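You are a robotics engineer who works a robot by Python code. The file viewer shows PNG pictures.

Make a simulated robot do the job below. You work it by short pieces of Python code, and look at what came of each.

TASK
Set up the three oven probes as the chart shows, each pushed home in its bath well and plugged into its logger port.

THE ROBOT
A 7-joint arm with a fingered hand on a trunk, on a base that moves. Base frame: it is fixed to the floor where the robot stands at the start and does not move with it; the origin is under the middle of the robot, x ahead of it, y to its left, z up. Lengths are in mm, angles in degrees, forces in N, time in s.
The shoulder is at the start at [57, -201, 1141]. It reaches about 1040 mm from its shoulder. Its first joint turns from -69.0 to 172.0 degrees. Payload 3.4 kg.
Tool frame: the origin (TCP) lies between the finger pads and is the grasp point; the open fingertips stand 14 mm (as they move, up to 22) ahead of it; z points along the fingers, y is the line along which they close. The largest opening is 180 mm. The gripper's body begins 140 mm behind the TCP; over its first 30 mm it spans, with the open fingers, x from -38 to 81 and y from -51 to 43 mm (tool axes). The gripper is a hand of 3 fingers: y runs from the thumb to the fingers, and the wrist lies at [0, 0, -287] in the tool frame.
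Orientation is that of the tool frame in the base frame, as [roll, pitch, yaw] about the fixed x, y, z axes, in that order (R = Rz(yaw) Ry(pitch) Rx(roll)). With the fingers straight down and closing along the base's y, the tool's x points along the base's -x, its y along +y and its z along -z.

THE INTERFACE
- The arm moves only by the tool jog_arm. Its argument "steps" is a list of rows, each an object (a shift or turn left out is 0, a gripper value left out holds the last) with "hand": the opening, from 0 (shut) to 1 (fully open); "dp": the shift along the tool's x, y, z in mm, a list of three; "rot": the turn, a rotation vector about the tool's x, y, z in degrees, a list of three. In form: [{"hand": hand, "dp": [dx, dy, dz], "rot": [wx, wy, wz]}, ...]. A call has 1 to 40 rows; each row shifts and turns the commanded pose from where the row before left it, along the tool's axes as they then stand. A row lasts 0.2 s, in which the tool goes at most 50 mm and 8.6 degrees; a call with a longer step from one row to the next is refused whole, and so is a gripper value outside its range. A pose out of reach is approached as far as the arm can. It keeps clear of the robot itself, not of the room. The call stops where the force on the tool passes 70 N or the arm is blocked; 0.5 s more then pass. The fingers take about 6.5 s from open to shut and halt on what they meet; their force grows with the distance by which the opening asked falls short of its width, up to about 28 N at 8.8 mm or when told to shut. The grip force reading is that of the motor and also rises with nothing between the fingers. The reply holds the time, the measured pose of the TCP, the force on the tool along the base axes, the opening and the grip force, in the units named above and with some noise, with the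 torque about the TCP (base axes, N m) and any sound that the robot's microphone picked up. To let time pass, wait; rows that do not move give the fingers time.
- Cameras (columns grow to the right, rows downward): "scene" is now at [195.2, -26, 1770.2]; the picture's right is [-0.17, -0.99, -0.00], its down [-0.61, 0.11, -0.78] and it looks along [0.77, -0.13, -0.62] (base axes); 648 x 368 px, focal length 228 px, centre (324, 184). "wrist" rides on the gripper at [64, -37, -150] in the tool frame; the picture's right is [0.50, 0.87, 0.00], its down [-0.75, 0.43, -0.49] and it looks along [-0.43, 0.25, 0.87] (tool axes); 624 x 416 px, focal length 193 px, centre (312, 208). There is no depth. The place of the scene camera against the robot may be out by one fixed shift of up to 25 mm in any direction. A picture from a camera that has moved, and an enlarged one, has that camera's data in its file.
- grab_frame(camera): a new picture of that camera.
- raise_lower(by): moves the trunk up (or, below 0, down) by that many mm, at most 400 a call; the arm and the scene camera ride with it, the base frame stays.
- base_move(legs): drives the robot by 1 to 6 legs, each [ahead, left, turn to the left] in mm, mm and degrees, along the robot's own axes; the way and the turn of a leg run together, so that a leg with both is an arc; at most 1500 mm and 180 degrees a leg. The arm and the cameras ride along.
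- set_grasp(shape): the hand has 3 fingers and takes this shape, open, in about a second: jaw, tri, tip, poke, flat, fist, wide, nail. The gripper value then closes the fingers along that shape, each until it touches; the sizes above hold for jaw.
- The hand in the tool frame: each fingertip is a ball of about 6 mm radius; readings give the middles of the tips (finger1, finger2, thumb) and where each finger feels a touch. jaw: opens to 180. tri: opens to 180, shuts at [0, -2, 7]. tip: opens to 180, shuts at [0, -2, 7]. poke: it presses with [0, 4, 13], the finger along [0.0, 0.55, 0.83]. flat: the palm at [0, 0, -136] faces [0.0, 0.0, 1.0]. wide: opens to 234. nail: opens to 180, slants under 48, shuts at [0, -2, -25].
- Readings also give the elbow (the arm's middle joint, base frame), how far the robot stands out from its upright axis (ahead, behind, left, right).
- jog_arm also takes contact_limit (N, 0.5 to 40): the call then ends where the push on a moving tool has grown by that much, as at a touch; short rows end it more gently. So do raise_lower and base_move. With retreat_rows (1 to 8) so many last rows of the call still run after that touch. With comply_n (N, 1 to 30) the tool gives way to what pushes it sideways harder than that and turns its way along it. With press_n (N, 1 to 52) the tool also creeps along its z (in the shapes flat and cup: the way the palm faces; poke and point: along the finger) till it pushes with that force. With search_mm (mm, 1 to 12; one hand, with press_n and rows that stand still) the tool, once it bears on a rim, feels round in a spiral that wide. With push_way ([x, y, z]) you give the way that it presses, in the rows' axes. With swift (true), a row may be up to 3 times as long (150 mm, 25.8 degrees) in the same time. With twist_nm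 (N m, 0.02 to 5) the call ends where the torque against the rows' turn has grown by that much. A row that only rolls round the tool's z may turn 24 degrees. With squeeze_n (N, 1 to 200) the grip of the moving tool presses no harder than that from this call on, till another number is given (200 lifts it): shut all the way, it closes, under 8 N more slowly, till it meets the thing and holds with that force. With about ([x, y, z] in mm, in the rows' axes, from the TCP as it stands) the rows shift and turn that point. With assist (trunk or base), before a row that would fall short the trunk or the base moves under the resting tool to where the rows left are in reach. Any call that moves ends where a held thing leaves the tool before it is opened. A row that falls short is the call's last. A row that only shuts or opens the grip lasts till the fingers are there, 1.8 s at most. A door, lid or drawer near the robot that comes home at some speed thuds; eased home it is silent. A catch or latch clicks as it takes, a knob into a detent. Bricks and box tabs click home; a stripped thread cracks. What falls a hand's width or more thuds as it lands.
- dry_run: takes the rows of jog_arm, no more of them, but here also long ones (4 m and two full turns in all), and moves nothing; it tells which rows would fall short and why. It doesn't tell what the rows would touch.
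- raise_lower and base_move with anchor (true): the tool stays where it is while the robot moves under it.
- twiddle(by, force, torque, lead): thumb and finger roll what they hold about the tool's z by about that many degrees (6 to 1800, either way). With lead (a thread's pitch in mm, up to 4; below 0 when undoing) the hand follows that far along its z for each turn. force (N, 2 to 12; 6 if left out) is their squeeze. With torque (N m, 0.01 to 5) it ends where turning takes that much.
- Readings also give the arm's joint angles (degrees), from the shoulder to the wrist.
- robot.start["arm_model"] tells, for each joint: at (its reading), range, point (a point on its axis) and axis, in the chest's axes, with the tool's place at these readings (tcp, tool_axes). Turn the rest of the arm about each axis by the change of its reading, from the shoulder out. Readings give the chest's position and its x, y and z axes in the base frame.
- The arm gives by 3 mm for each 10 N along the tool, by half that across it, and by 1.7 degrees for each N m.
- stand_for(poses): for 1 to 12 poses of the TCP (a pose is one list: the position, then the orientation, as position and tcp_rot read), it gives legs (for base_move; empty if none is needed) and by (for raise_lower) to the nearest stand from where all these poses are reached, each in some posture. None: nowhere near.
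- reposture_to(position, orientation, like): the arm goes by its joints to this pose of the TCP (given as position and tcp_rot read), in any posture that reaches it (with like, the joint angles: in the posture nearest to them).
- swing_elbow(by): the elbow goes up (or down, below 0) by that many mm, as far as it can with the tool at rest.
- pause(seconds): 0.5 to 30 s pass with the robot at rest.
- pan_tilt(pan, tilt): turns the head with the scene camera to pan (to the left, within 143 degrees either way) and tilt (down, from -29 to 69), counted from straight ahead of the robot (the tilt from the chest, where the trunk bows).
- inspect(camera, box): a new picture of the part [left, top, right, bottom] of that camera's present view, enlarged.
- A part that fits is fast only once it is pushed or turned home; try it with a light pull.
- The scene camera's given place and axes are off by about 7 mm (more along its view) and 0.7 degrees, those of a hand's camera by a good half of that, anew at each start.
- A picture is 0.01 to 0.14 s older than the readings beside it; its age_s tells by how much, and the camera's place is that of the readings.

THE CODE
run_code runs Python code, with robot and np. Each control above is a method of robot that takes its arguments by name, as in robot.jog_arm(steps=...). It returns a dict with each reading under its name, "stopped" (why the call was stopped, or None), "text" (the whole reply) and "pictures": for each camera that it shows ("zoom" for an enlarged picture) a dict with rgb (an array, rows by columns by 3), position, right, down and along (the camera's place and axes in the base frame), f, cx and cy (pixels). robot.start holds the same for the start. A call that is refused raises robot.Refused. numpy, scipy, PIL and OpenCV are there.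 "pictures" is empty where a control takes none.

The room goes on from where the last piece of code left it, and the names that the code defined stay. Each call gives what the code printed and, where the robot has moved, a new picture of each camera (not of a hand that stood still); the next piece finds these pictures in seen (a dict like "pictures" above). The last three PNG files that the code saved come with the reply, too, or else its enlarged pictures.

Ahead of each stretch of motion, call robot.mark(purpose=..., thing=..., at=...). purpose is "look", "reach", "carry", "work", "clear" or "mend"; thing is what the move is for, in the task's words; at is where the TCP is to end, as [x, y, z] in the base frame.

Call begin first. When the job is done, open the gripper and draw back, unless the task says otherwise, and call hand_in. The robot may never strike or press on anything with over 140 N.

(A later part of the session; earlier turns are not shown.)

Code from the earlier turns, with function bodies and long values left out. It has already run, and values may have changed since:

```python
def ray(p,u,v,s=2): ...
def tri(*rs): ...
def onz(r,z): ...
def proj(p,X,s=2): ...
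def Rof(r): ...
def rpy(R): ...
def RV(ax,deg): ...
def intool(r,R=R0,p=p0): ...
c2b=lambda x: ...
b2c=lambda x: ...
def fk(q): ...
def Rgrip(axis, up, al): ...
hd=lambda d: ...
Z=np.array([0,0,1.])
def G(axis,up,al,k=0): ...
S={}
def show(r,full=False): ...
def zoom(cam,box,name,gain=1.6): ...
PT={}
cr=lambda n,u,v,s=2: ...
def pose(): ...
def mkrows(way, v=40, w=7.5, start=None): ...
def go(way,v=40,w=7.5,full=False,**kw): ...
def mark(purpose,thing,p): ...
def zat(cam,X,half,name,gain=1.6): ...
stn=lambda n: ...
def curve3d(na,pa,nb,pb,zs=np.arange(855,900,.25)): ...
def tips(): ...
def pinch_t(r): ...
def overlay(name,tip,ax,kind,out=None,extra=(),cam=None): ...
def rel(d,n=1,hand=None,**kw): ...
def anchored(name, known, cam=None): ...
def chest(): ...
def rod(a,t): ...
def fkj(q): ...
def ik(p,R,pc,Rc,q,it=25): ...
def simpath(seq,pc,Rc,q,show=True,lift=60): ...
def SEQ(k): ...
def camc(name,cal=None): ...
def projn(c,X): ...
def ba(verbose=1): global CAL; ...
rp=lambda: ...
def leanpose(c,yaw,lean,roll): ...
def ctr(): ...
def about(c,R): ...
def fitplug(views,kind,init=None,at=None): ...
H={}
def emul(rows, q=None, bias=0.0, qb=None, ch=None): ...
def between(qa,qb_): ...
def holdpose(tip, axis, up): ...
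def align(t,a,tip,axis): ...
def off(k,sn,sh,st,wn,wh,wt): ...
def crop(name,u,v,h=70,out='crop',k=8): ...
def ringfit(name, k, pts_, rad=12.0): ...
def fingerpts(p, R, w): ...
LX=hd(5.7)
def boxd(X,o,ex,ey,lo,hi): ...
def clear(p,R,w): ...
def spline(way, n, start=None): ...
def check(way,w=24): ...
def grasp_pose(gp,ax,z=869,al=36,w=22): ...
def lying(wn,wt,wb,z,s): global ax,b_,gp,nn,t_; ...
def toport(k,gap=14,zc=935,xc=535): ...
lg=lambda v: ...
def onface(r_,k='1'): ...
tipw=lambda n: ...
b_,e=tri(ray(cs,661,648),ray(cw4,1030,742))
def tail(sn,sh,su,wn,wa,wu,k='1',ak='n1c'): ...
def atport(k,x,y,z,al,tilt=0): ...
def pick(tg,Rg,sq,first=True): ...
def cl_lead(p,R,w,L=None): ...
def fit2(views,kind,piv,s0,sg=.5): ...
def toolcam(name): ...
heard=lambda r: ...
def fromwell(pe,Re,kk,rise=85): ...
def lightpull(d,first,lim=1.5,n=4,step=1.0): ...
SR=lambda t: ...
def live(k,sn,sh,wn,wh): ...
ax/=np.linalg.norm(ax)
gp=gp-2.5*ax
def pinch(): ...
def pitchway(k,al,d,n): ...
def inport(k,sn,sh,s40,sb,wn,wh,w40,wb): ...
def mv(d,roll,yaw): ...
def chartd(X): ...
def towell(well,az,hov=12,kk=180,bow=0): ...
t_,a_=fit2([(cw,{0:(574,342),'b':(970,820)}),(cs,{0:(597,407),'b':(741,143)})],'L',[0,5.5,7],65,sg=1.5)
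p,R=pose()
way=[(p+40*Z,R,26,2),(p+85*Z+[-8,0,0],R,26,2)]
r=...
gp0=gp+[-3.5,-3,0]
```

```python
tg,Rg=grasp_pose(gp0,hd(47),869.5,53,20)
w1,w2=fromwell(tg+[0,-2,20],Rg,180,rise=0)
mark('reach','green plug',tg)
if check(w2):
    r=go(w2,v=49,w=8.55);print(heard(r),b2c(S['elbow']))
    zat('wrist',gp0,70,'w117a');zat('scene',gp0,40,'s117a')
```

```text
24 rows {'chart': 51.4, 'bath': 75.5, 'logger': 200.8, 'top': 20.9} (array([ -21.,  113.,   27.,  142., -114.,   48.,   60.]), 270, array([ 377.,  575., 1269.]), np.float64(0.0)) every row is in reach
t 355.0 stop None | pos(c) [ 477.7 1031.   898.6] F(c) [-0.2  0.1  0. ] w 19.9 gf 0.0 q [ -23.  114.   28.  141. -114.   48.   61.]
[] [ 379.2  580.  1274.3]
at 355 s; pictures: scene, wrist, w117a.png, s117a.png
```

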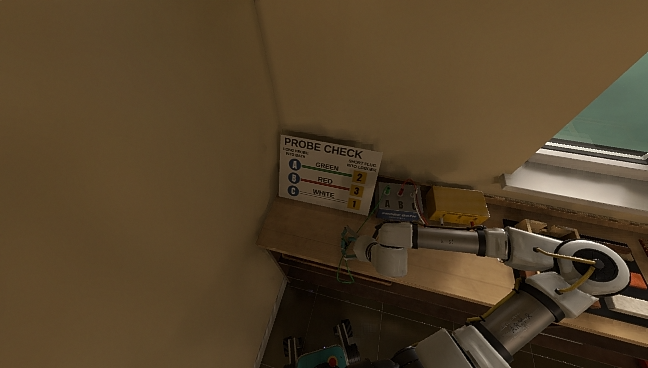

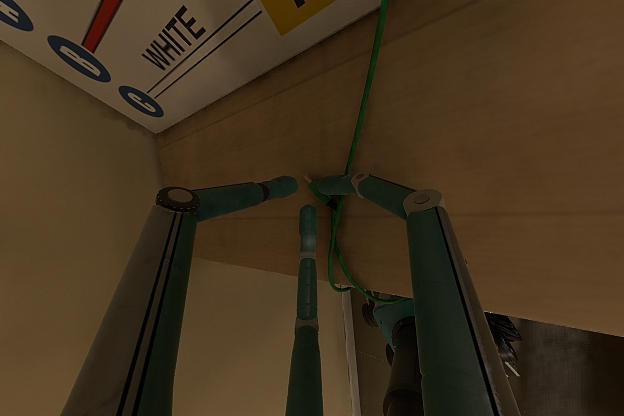

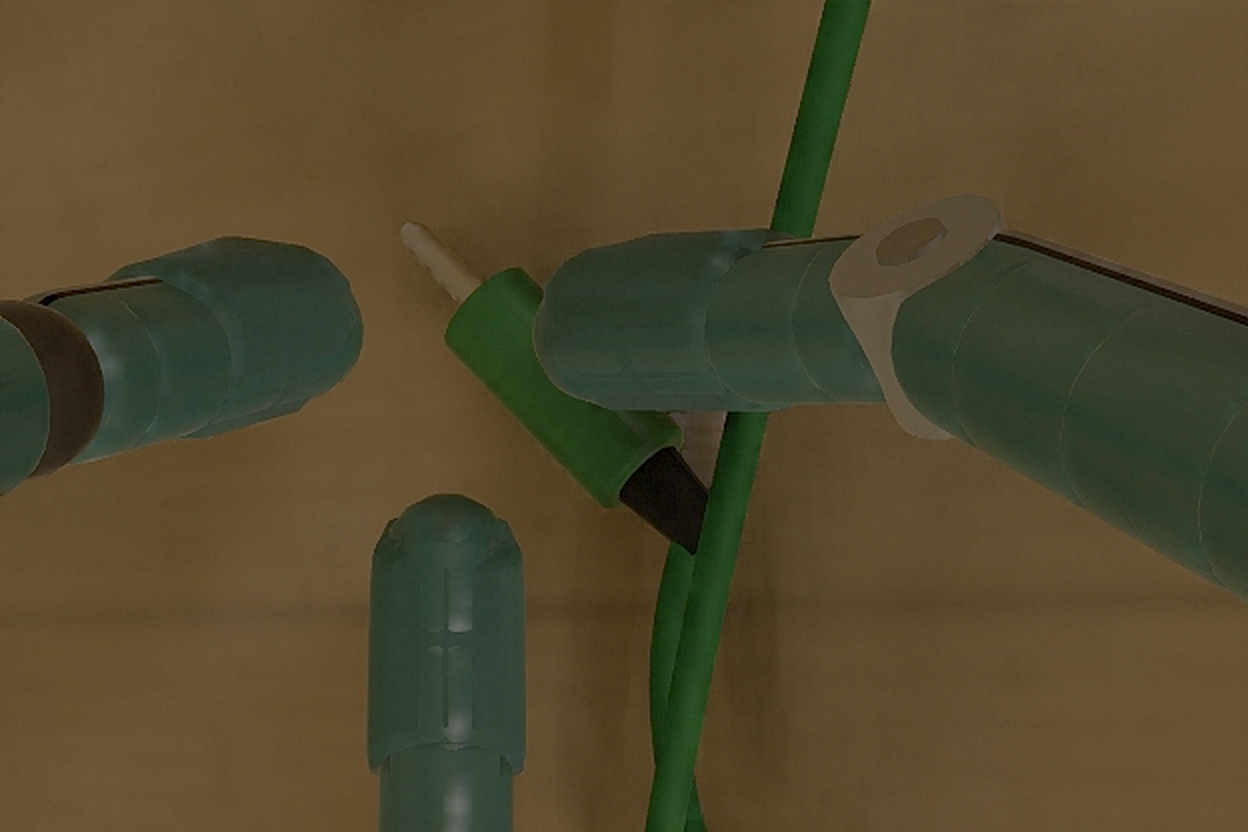

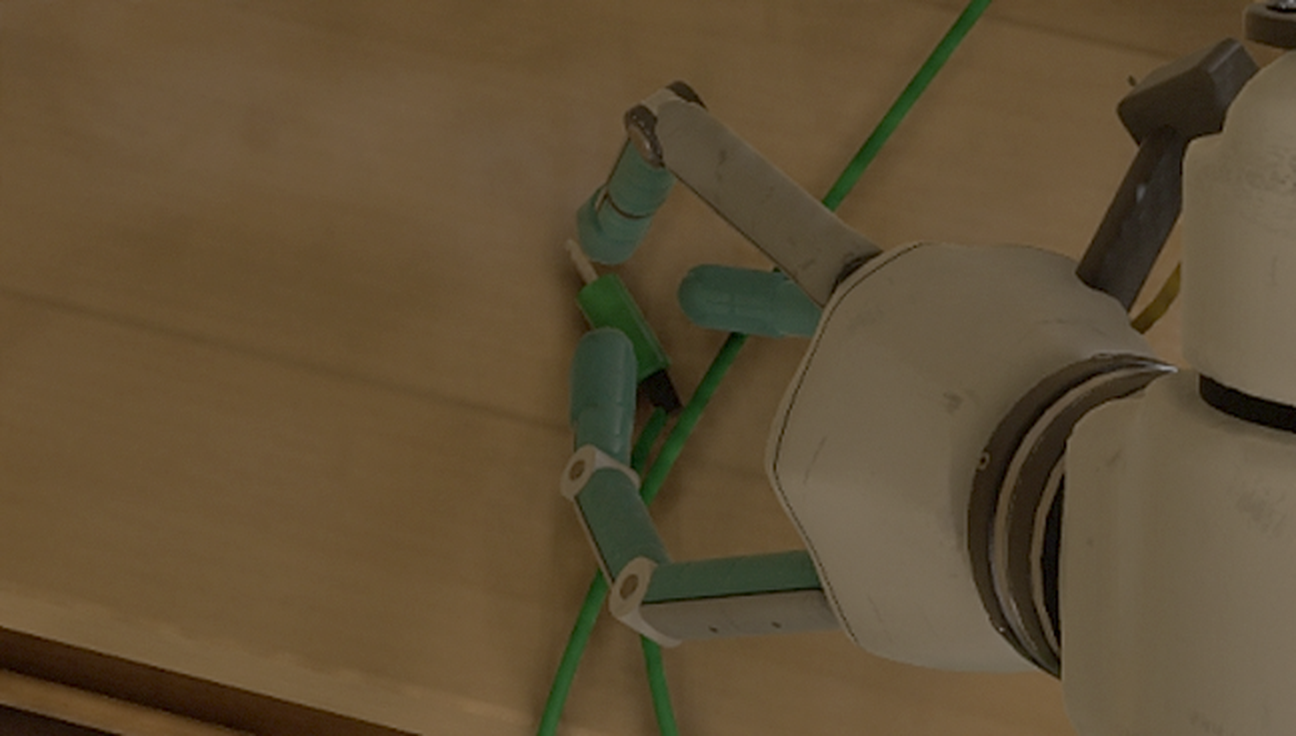

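```python
lying('w117a',(407,227),(709,541),866.8,32)
ts=onz(cr('s116b',593,294),866.8);bs=onz(cr('s116b',697,465),866.8);dsc=((t_-ts)+(b_-bs))/2;print(t_-ts,b_-bs)
# lead in both views at several assumed heights
for z in (862.5,866,870,874):
    a=[onz(cr('w117a',*uv),z) for uv in [(847,0),(793,225),(745,420),(716,560),(690,720),(665,830)]]
    b=np.array([onz(cr('s116b',*uv),z)+dsc for uv in [(590,735),(655,570),(712,465),(750,405),(820,300),(930,160),(1042,0)]])
    print(z,[(x[0].round(0),x[1].round(0),(x[1]-np.interp(x[0],b[:,0],b[:,1])).round(1)) for x in a])
```

```text
tip [ 501.  1057.   866.8] boot [ 463.7 1023.6  866.8] len 50.1 heading 41.9
[[ -3.8  18.5 888.3]
 [ -6.2 -10.1 888.6]
 [ 14.6   2.3 902.5]]
[-4.1  0.1  0. ] [-5.  -0.2  0. ]
862.5 [(np.float64(516.0), np.float64(1005.0), np.float64(4.3)), (np.float64(495.0), np.float64(1013.0), np.float64(3.5)), (np.float64(476.0), np.float64(1020.0), np.float64(3.3)), (np.float64(461.0), np.float64(1025.0), np.float64(3.1)), (np.float64(443.0), np.float64(1030.0), np.float64(2.8)), (np.float64(431.0), np.float64(1034.0), np.float64(4.3))]
866 [(np.float64(516.0), np.float64(1004.0), np.float64(3.4)), (np.float64(495.0), np.float64(1011.0), np.float64(2.5)), (np.float64(476.0), np.float64(1019.0), np.float64(2.3)), (np.float64(462.0), np.float64(1023.0), np.float64(2.0)), (np.float64(444.0), np.float64(1028.0), np.float64(1.7)), (np.float64(432.0), np.float64(1032.0), np.float64(2.9))]
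870 [(np.float64(515.0), np.float64(1003.0), np.float64(2.3)), (np.float64(495.0), np.float64(1010.0), np.float64(1.4)), (np.float64(476.0), np.float64(1017.0), np.float64(1.2)), (np.float64(462.0), np.float64(1022.0), np.float64(0.7)), (np.float64(445.0), np.float64(1026.0), np.float64(0.4)), (np.float64(433.0), np.float64(1030.0), np.float64(1.3))]
874 [(np.float64(514.0), np.float64(1001.0), np.float64(1.3)), (np.float64(494.0), np.float64(1008.0), np.float64(0.3)), (np.float64(476.0), np.float64(1015.0), np.float64(0.0)), (np.float64(463.0), np.float64(1020.0), np.float64(-0.5)), (np.float64(446.0), np.float64(1024.0), np.float64(-0.8)), (np.float64(434.0), np.float64(1028.0), np.float64(-0.2))]
at 355 s; pictures: none, as the robot has not moved
```

```python
tg,Rg=grasp_pose(gp,hd(43),869,53,20)
d=50*hd(58)
tg2,Rg2=grasp_pose(gp+d,hd(62),869,50,20)
mark('reach','green plug',tg)
if check([(tg,Rg,20,3),(tg2,Rg2,20)]):
    r=go([(tg+8*Z,Rg,20,2),(tg,Rg,20,2),(tg,Rg,0,1),(tg,Rg,0,1)],squeeze_n=1.5);print(rp(),S['fingertips'],S['touch'])
    zat('wrist',gp,70,'w118a');zat('scene',gp,40,'s118a')
```

```text
6 rows {'chart': 76.9, 'bath': 106.9, 'logger': 281.6, 'top': 0.4} (array([ -29.,  121.,   25.,  131., -111.,   28.,   44.]), 242, array([ 401.,  617., 1290.]), np.float64(0.0)) every row is in reach
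t 357.7 stop None | pos(c) [ 478.2 1037.8  880.4] F(c) [-0.7 -0.2  1.9] w 2.4 gf 1.8 q [ -31.  119.   34.  142. -121.   51.   74.]
[[  4.3   8.5 872.5]
 [  3.6 -10.1 871.1]
 [ 10.8  -0.9 877.2]] [[9.5, 3.3, 7.4], [-9.1, 4.4, 8.3], [0.2, -4.9, 7.6]] [[5.5, 6.4, 9.3], [-4.8, 6.3, 9.1], [0.7, -1.5, 11.6]]
at 358 s; pictures: scene, wrist, w118a.png, s118a.png
```

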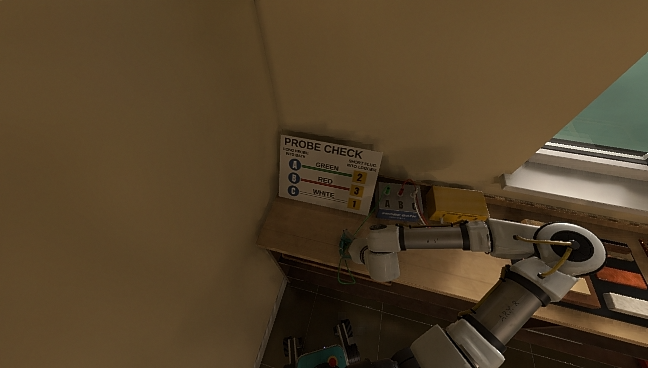

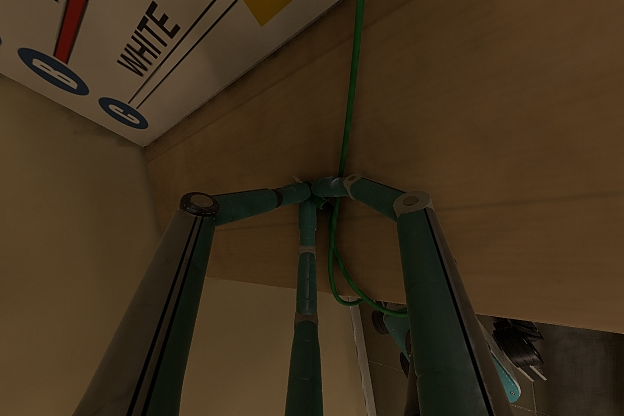

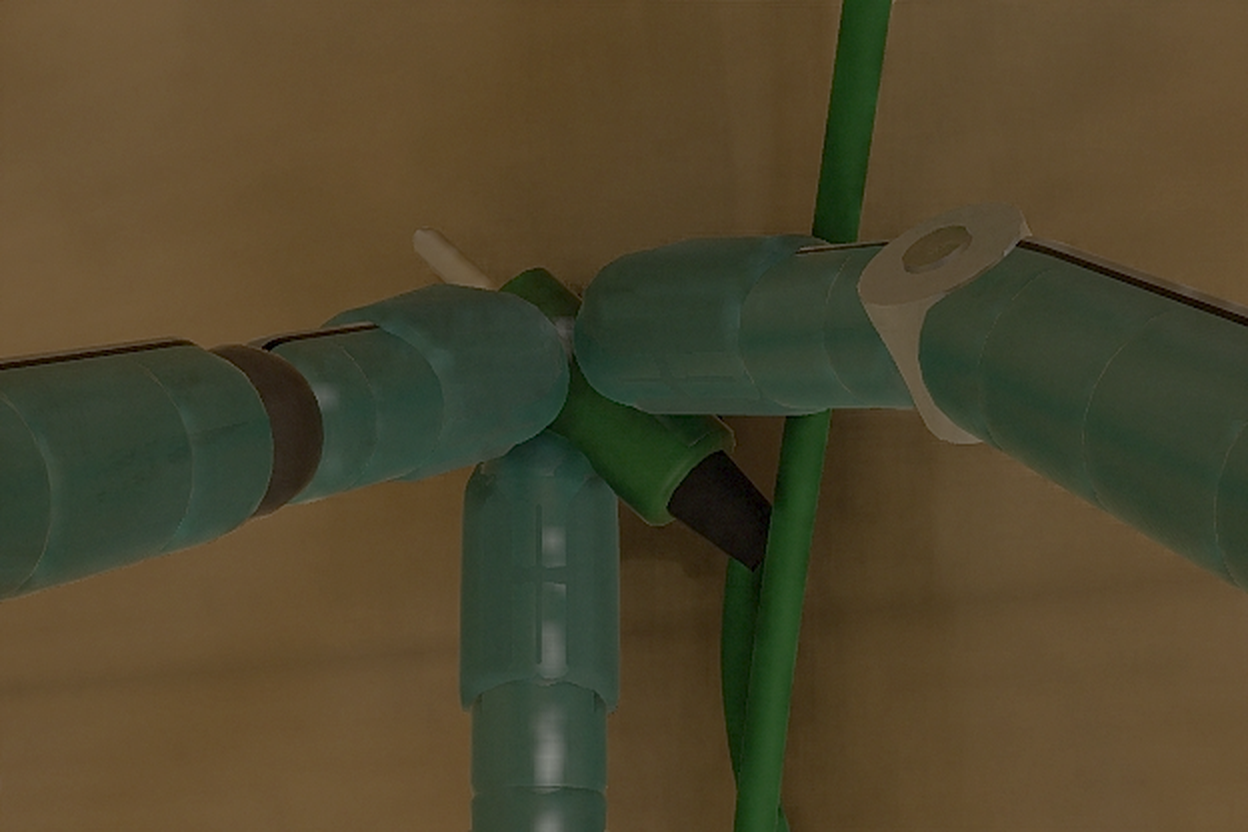

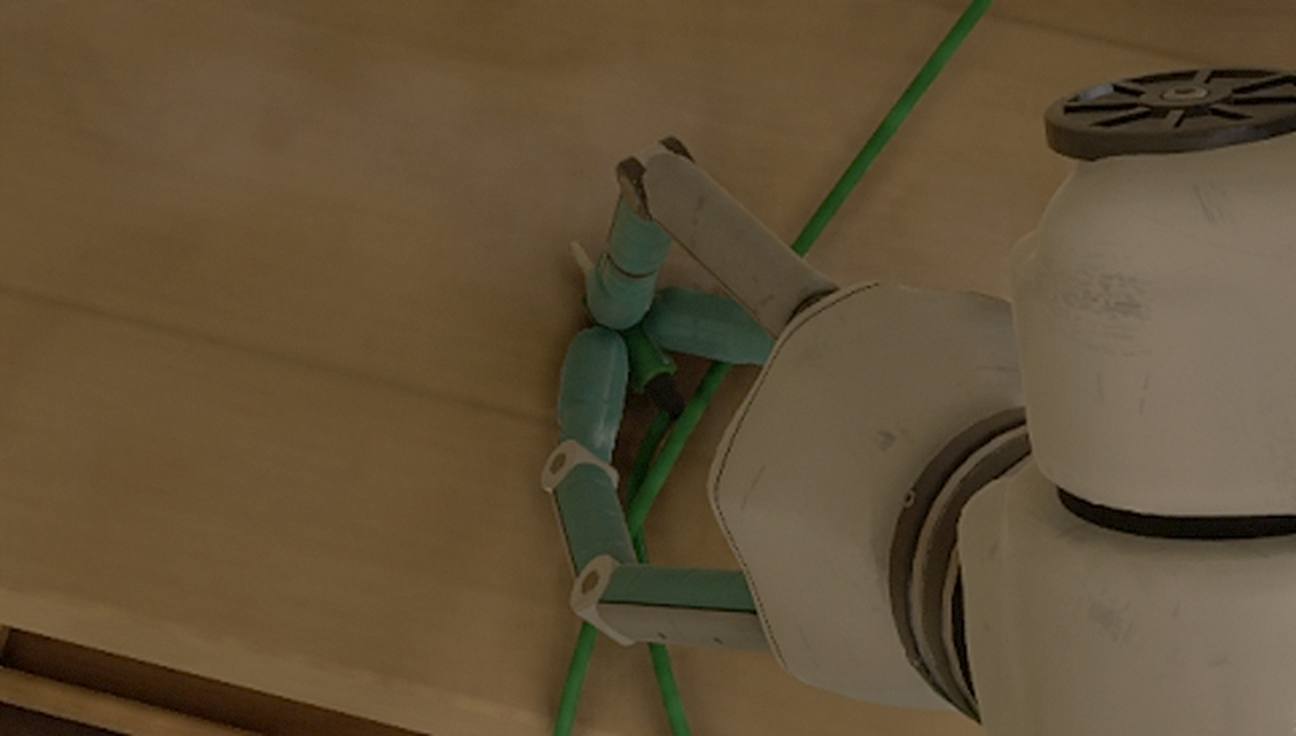

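```python
p,R=pose();Rz=RV(Z,19)
pe=gp+d+Rz@(p-gp)-0.7*Z
mark('work','green plug (slide clear of its lead)',pe)
r=go([(pe,Rz@R,None,8)]);print(heard(r),rp(),S['fingertips'],S['touch'])
zat('wrist',gp+d,90,'w119a');zat('scene',gp+d,40,'s119a')
```

```text
t 359.9 stop None | pos(c) [ 503.4 1080.7  879.9] F(c) [-0.6 -1.1  3. ] w 2.9 gf 1.2 q [ -30.  123.   26.  130. -104.   30.   39.]
[] [[ 54.7  -7.7 872. ]
 [ 48.  -25.  870.6]
 [ 55.6 -18.5 876.7]] [[9.5, 3.3, 7.4], [-9.1, 4.4, 8.3], [-0.3, -3.2, 6.4]] [[5.6, 6.0, 8.9], [-5.1, 5.3, 10.1], [-0.2, -2.9, 12.1]]
at 360 s; pictures: scene, wrist, w119a.png, s119a.png
```

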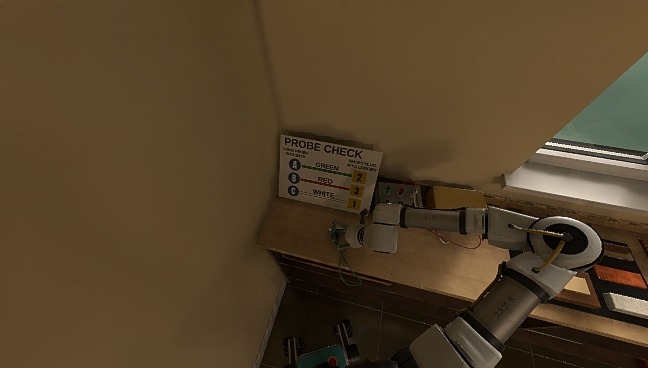

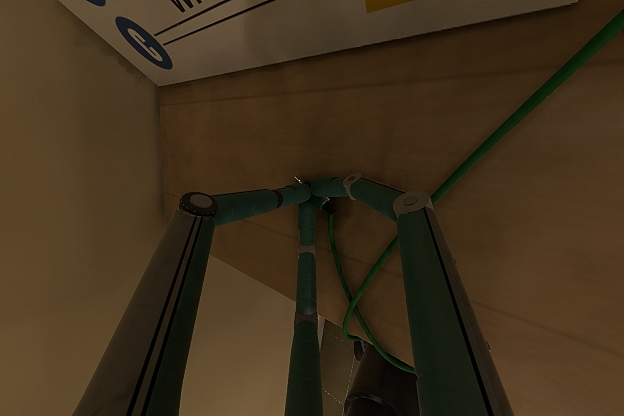

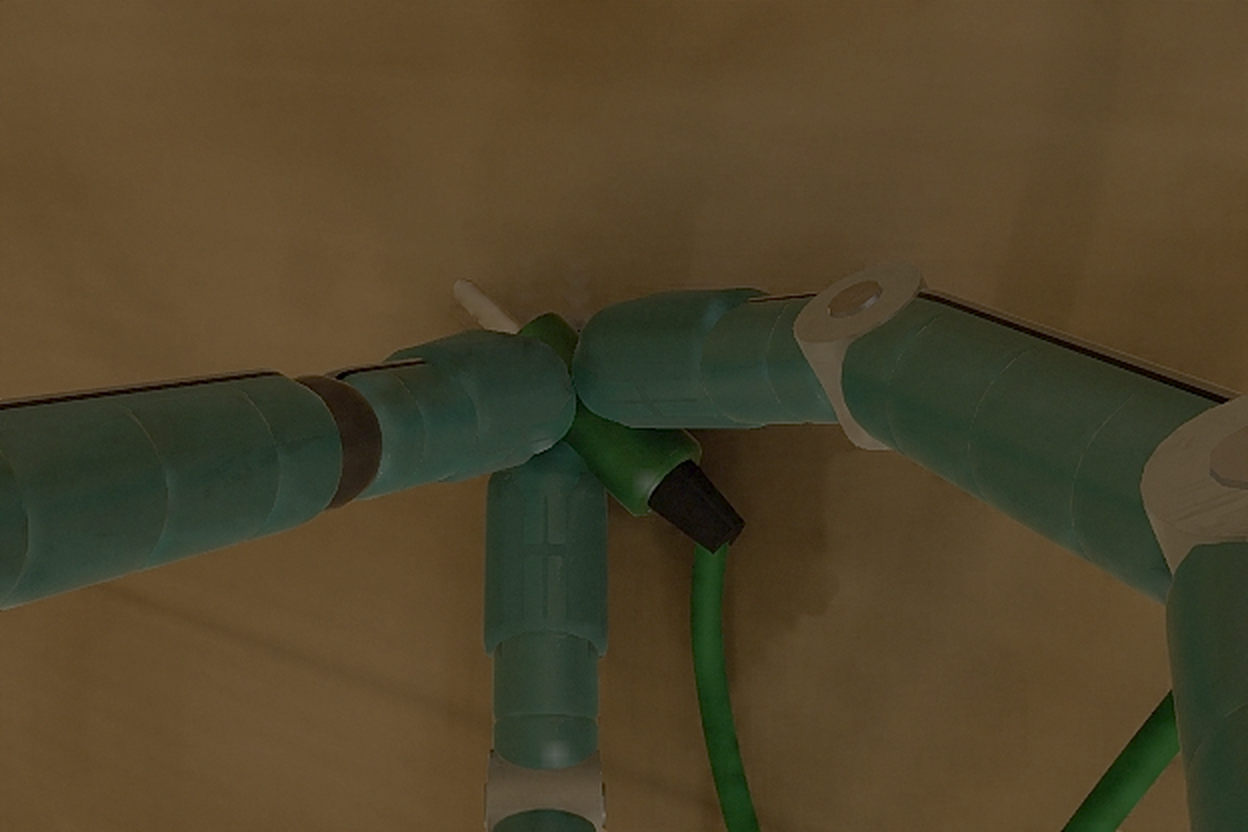

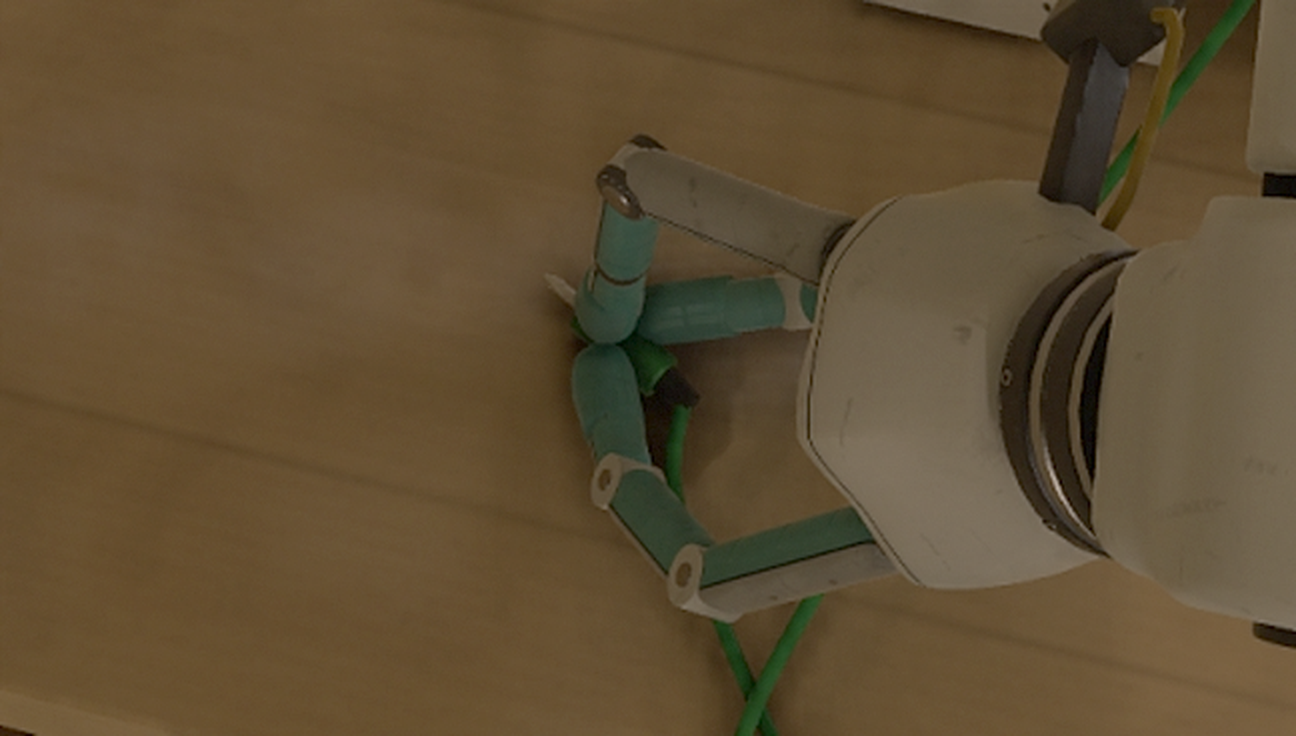

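```python
lying('w119a',(457,285),(730,545),866.8,35)
tg,Rg=grasp_pose(gp,ax,868,33,20)
p,R=pose();way=[(p+0.7*Z,R,20,1),(p+0.7*Z,R,20,1),(tg+2*Z,Rg,20,5)]
mark('reach','green plug',tg)
if check(way+[(tg-12*Z,Rg,20),(tg+30*Z,Rg,20)]):
    r=go(way);print(heard(r),rp(),S['fingertips'],b2c(S['elbow']))
    zat('wrist',gp,70,'w120a');zat('scene',gp,50,'s120a')
```

```text
tip [ 516.4 1105.4  866.8] boot [ 490.7 1061.5  866.8] len 50.8 heading 59.7
[[  9.9  10.7 872. ]
 [  8.9  -7.9 870.6]
 [ 14.2   0.7 876.7]]
9 rows {'chart': 75.0, 'bath': 99.5, 'logger': 260.8, 'top': -12.8} (array([ -30.,   97.,   29.,  141., -133.,   32.,   49.]), 164, array([ 351.,  525., 1170.]), np.float64(0.0)) every row is in reach
t 363.6 stop None | pos(c) [ 499.4 1073.7  879. ] F(c) [ 0.   0.4 -0.2] w 19.0 gf 0.0 q [ -40.  100.   34.  141. -144.   32.   58.]
[] [[  0.8  15.6 868.4]
 [  1.  -13.1 869.2]
 [ 15.    1.3 888.2]] [[14.3, 8.2, 6.8], [-14.4, 7.5, 6.4], [-0.1, -16.1, 7.8]] [ 365.7  538.  1178.5]
at 364 s; pictures: scene, wrist, w120a.png, s120a.png
```

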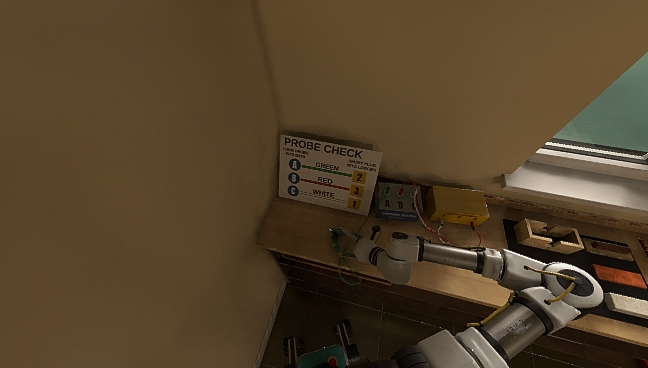

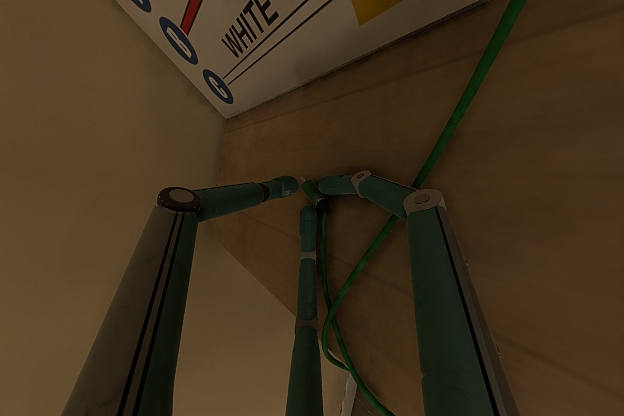

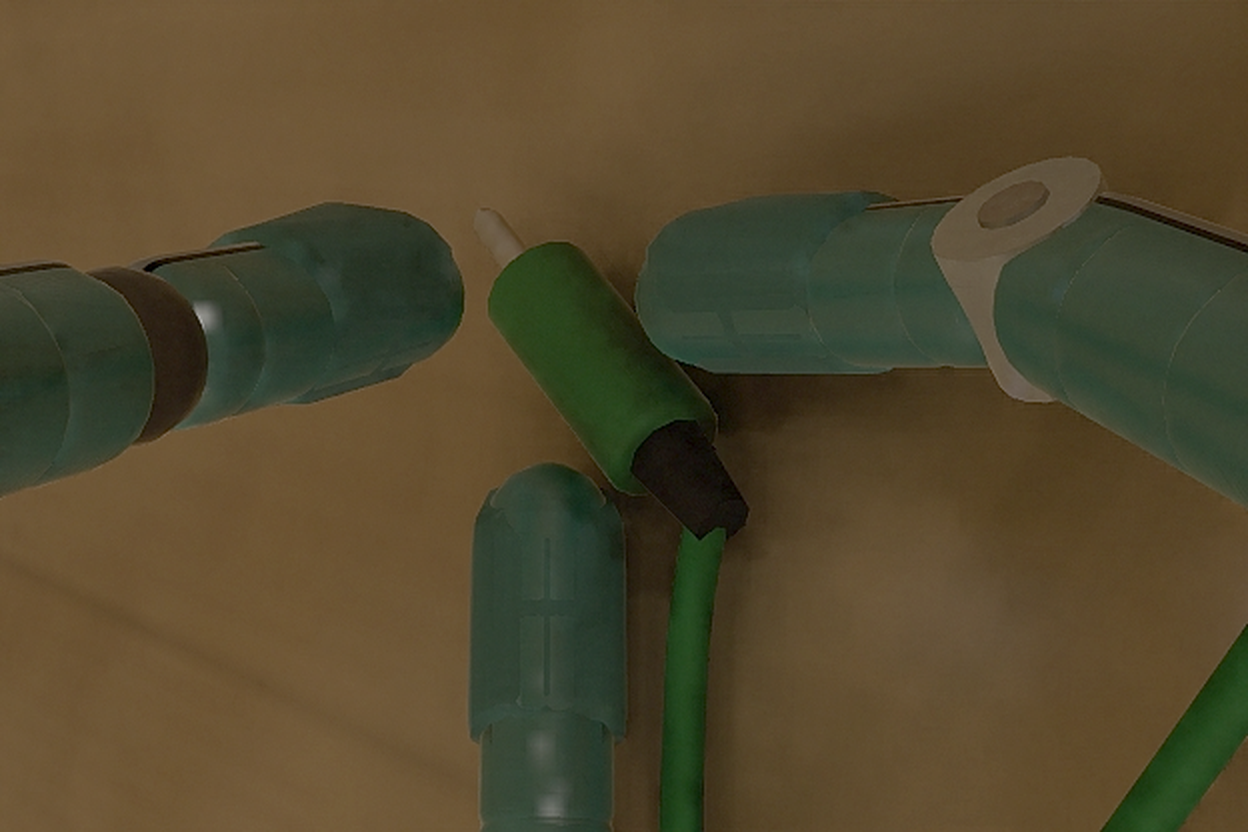

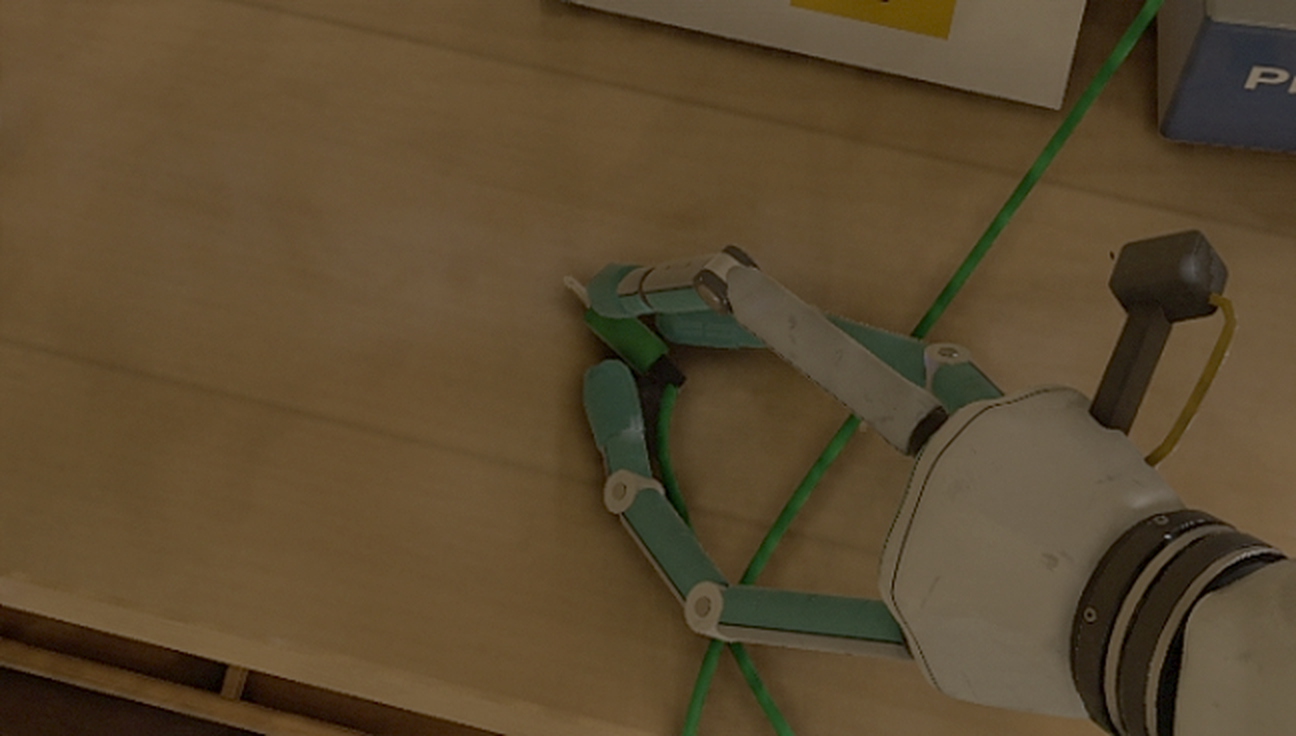

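```python
lying('w120a',(482,214),(724,521),866.8,35)
tg,Rg=grasp_pose(gp,ax,868,33,20);print(tg-pose()[0])
mark('reach','green plug',tg)
r=pick(tg,Rg,1.5,first=False);print(heard(r))
zat('wrist',gp,70,'w121a');zat('scene',gp,40,'s121a')
```

```text
tip [ 516.7 1101.8  866.8] boot [ 491.  1059.4  866.8] len 49.6 heading 58.8
[[  3.1  14.1 868.4]
 [  2.8 -14.6 869.2]
 [ 17.1  -0.5 888.2]]
[-1.5 -2.9 -0.5]
t 364.9 stop None | pos(c) [ 496.3 1071.5  870.9] F(c) [-1.2 -2.2 10.7] w 9.0 gf 1.8 q [ -44.   99.   35.  142. -150.   32.   62.]
[[  3.4   9.5 867.5]
 [  2.7 -11.6 867.9]
 [  9.9  -1.2 876.8]] [[11.2, 0.2, 6.2], [-9.9, 0.1, 5.4], [0.6, -11.2, 6.7]] [[14.8, 5.4, 6.8], [-11.4, 4.2, 7.2], [-0.4, -7.2, 10.1]]
[]
at 365 s; pictures: scene, wrist, w121a.png, s121a.png
```

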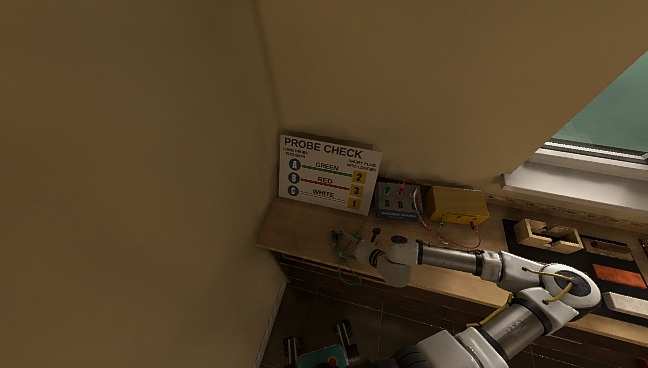

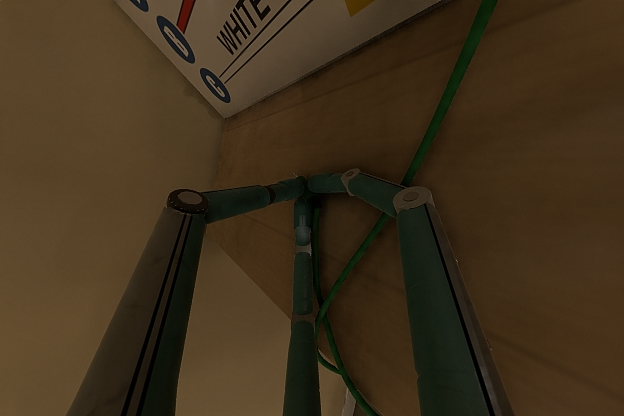

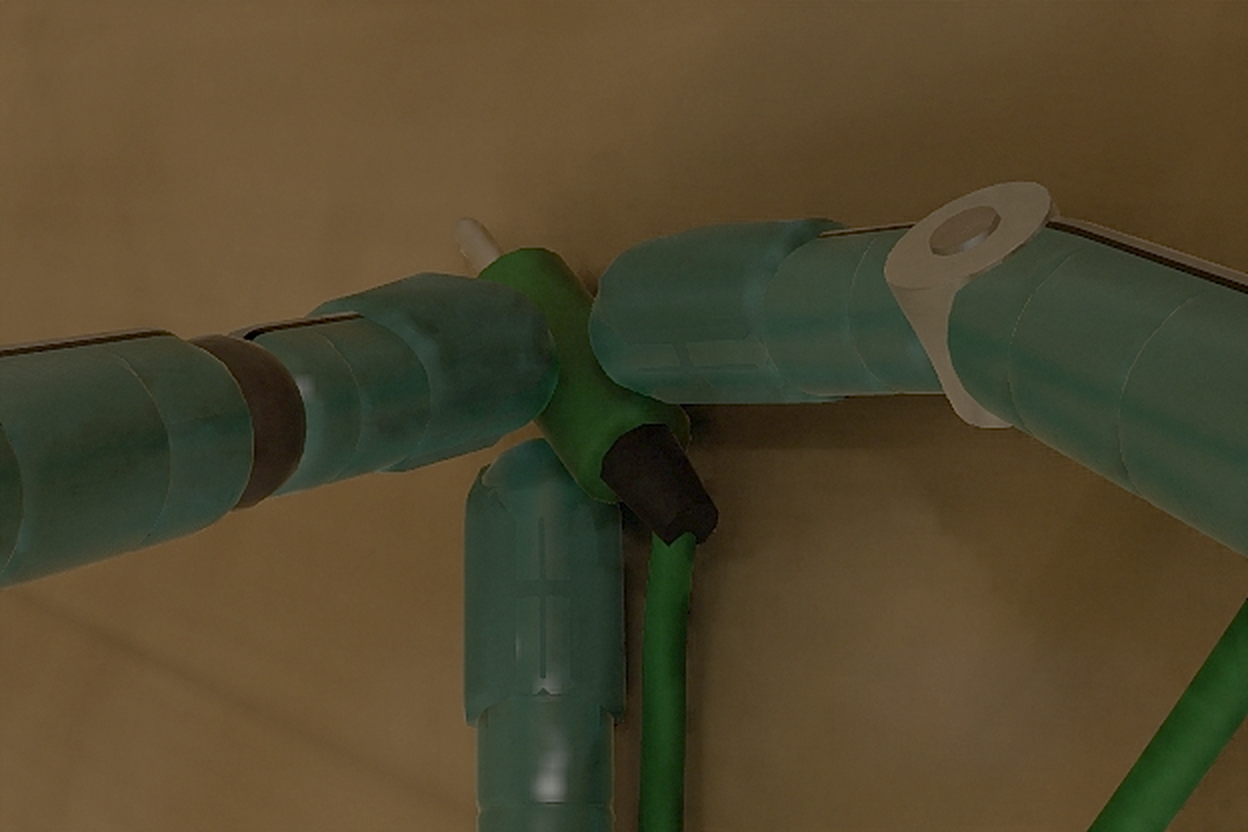

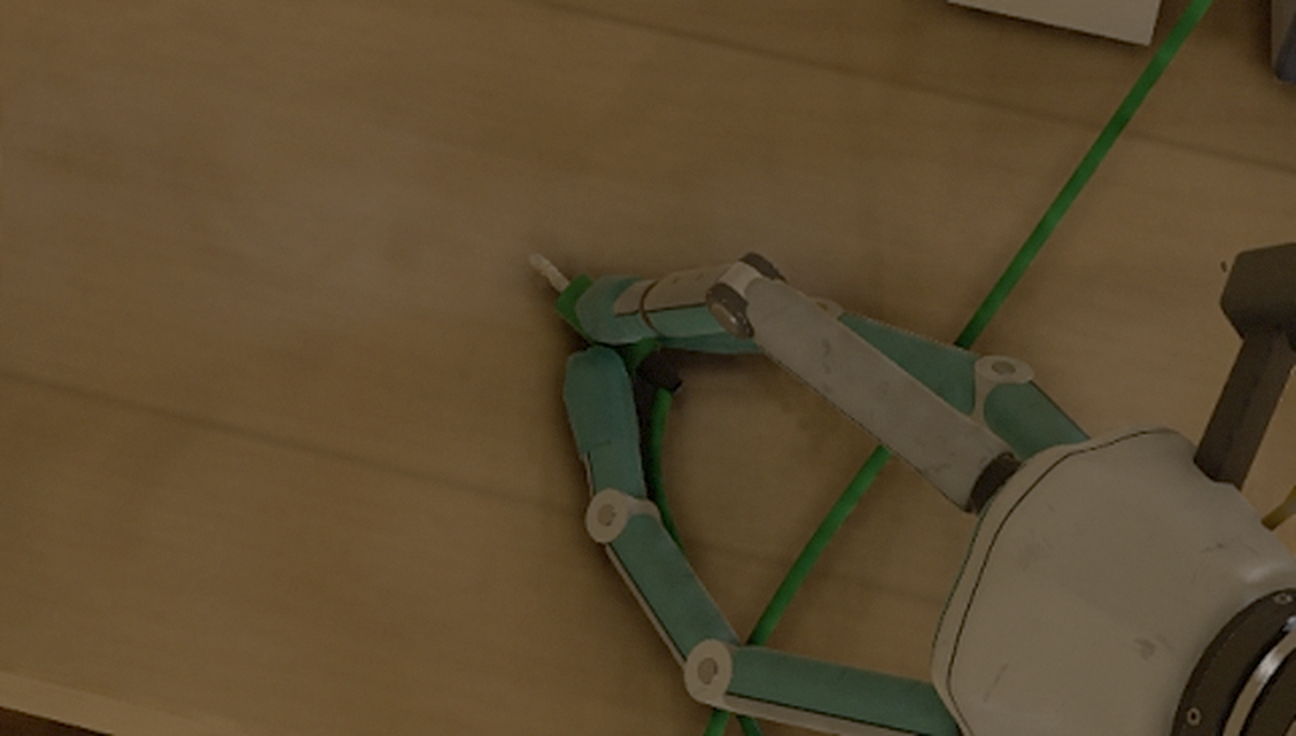

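```python
mark('carry','green plug to port 2',PT['2']-40*LX)
r=rel([0,0,35],5);print(heard(r),S['fingertips'],S['touch'])
zat('wrist',pinch(),70,'w122a');zat('scene',pinch(),40,'s122a');zoom('scene',[300,170,460,300],'s122b')
print(H)
```

```text
t 366.5 stop None | pos(c) [ 497.4 1070.6  901.6] F(c) [0.6 0.8 1.2] w 6.9 gf 1.5 q [ -34.   96.   32.  142. -137.   33.   52.]
[] [[11.1, 5.4, 8.3], [-9.9, 3.9, 7.1], [-0.9, -8.6, 6.3]] [[7.7, 4.4, 8.1], [-5.8, 4.2, 7.8], None]
{'t': array([  0.2, -29.8,  61.4]), 'a': array([-0. , -0.5,  0.8])}
at 367 s; pictures: scene, wrist, w122a.png, s122a.png, s122b.png
```

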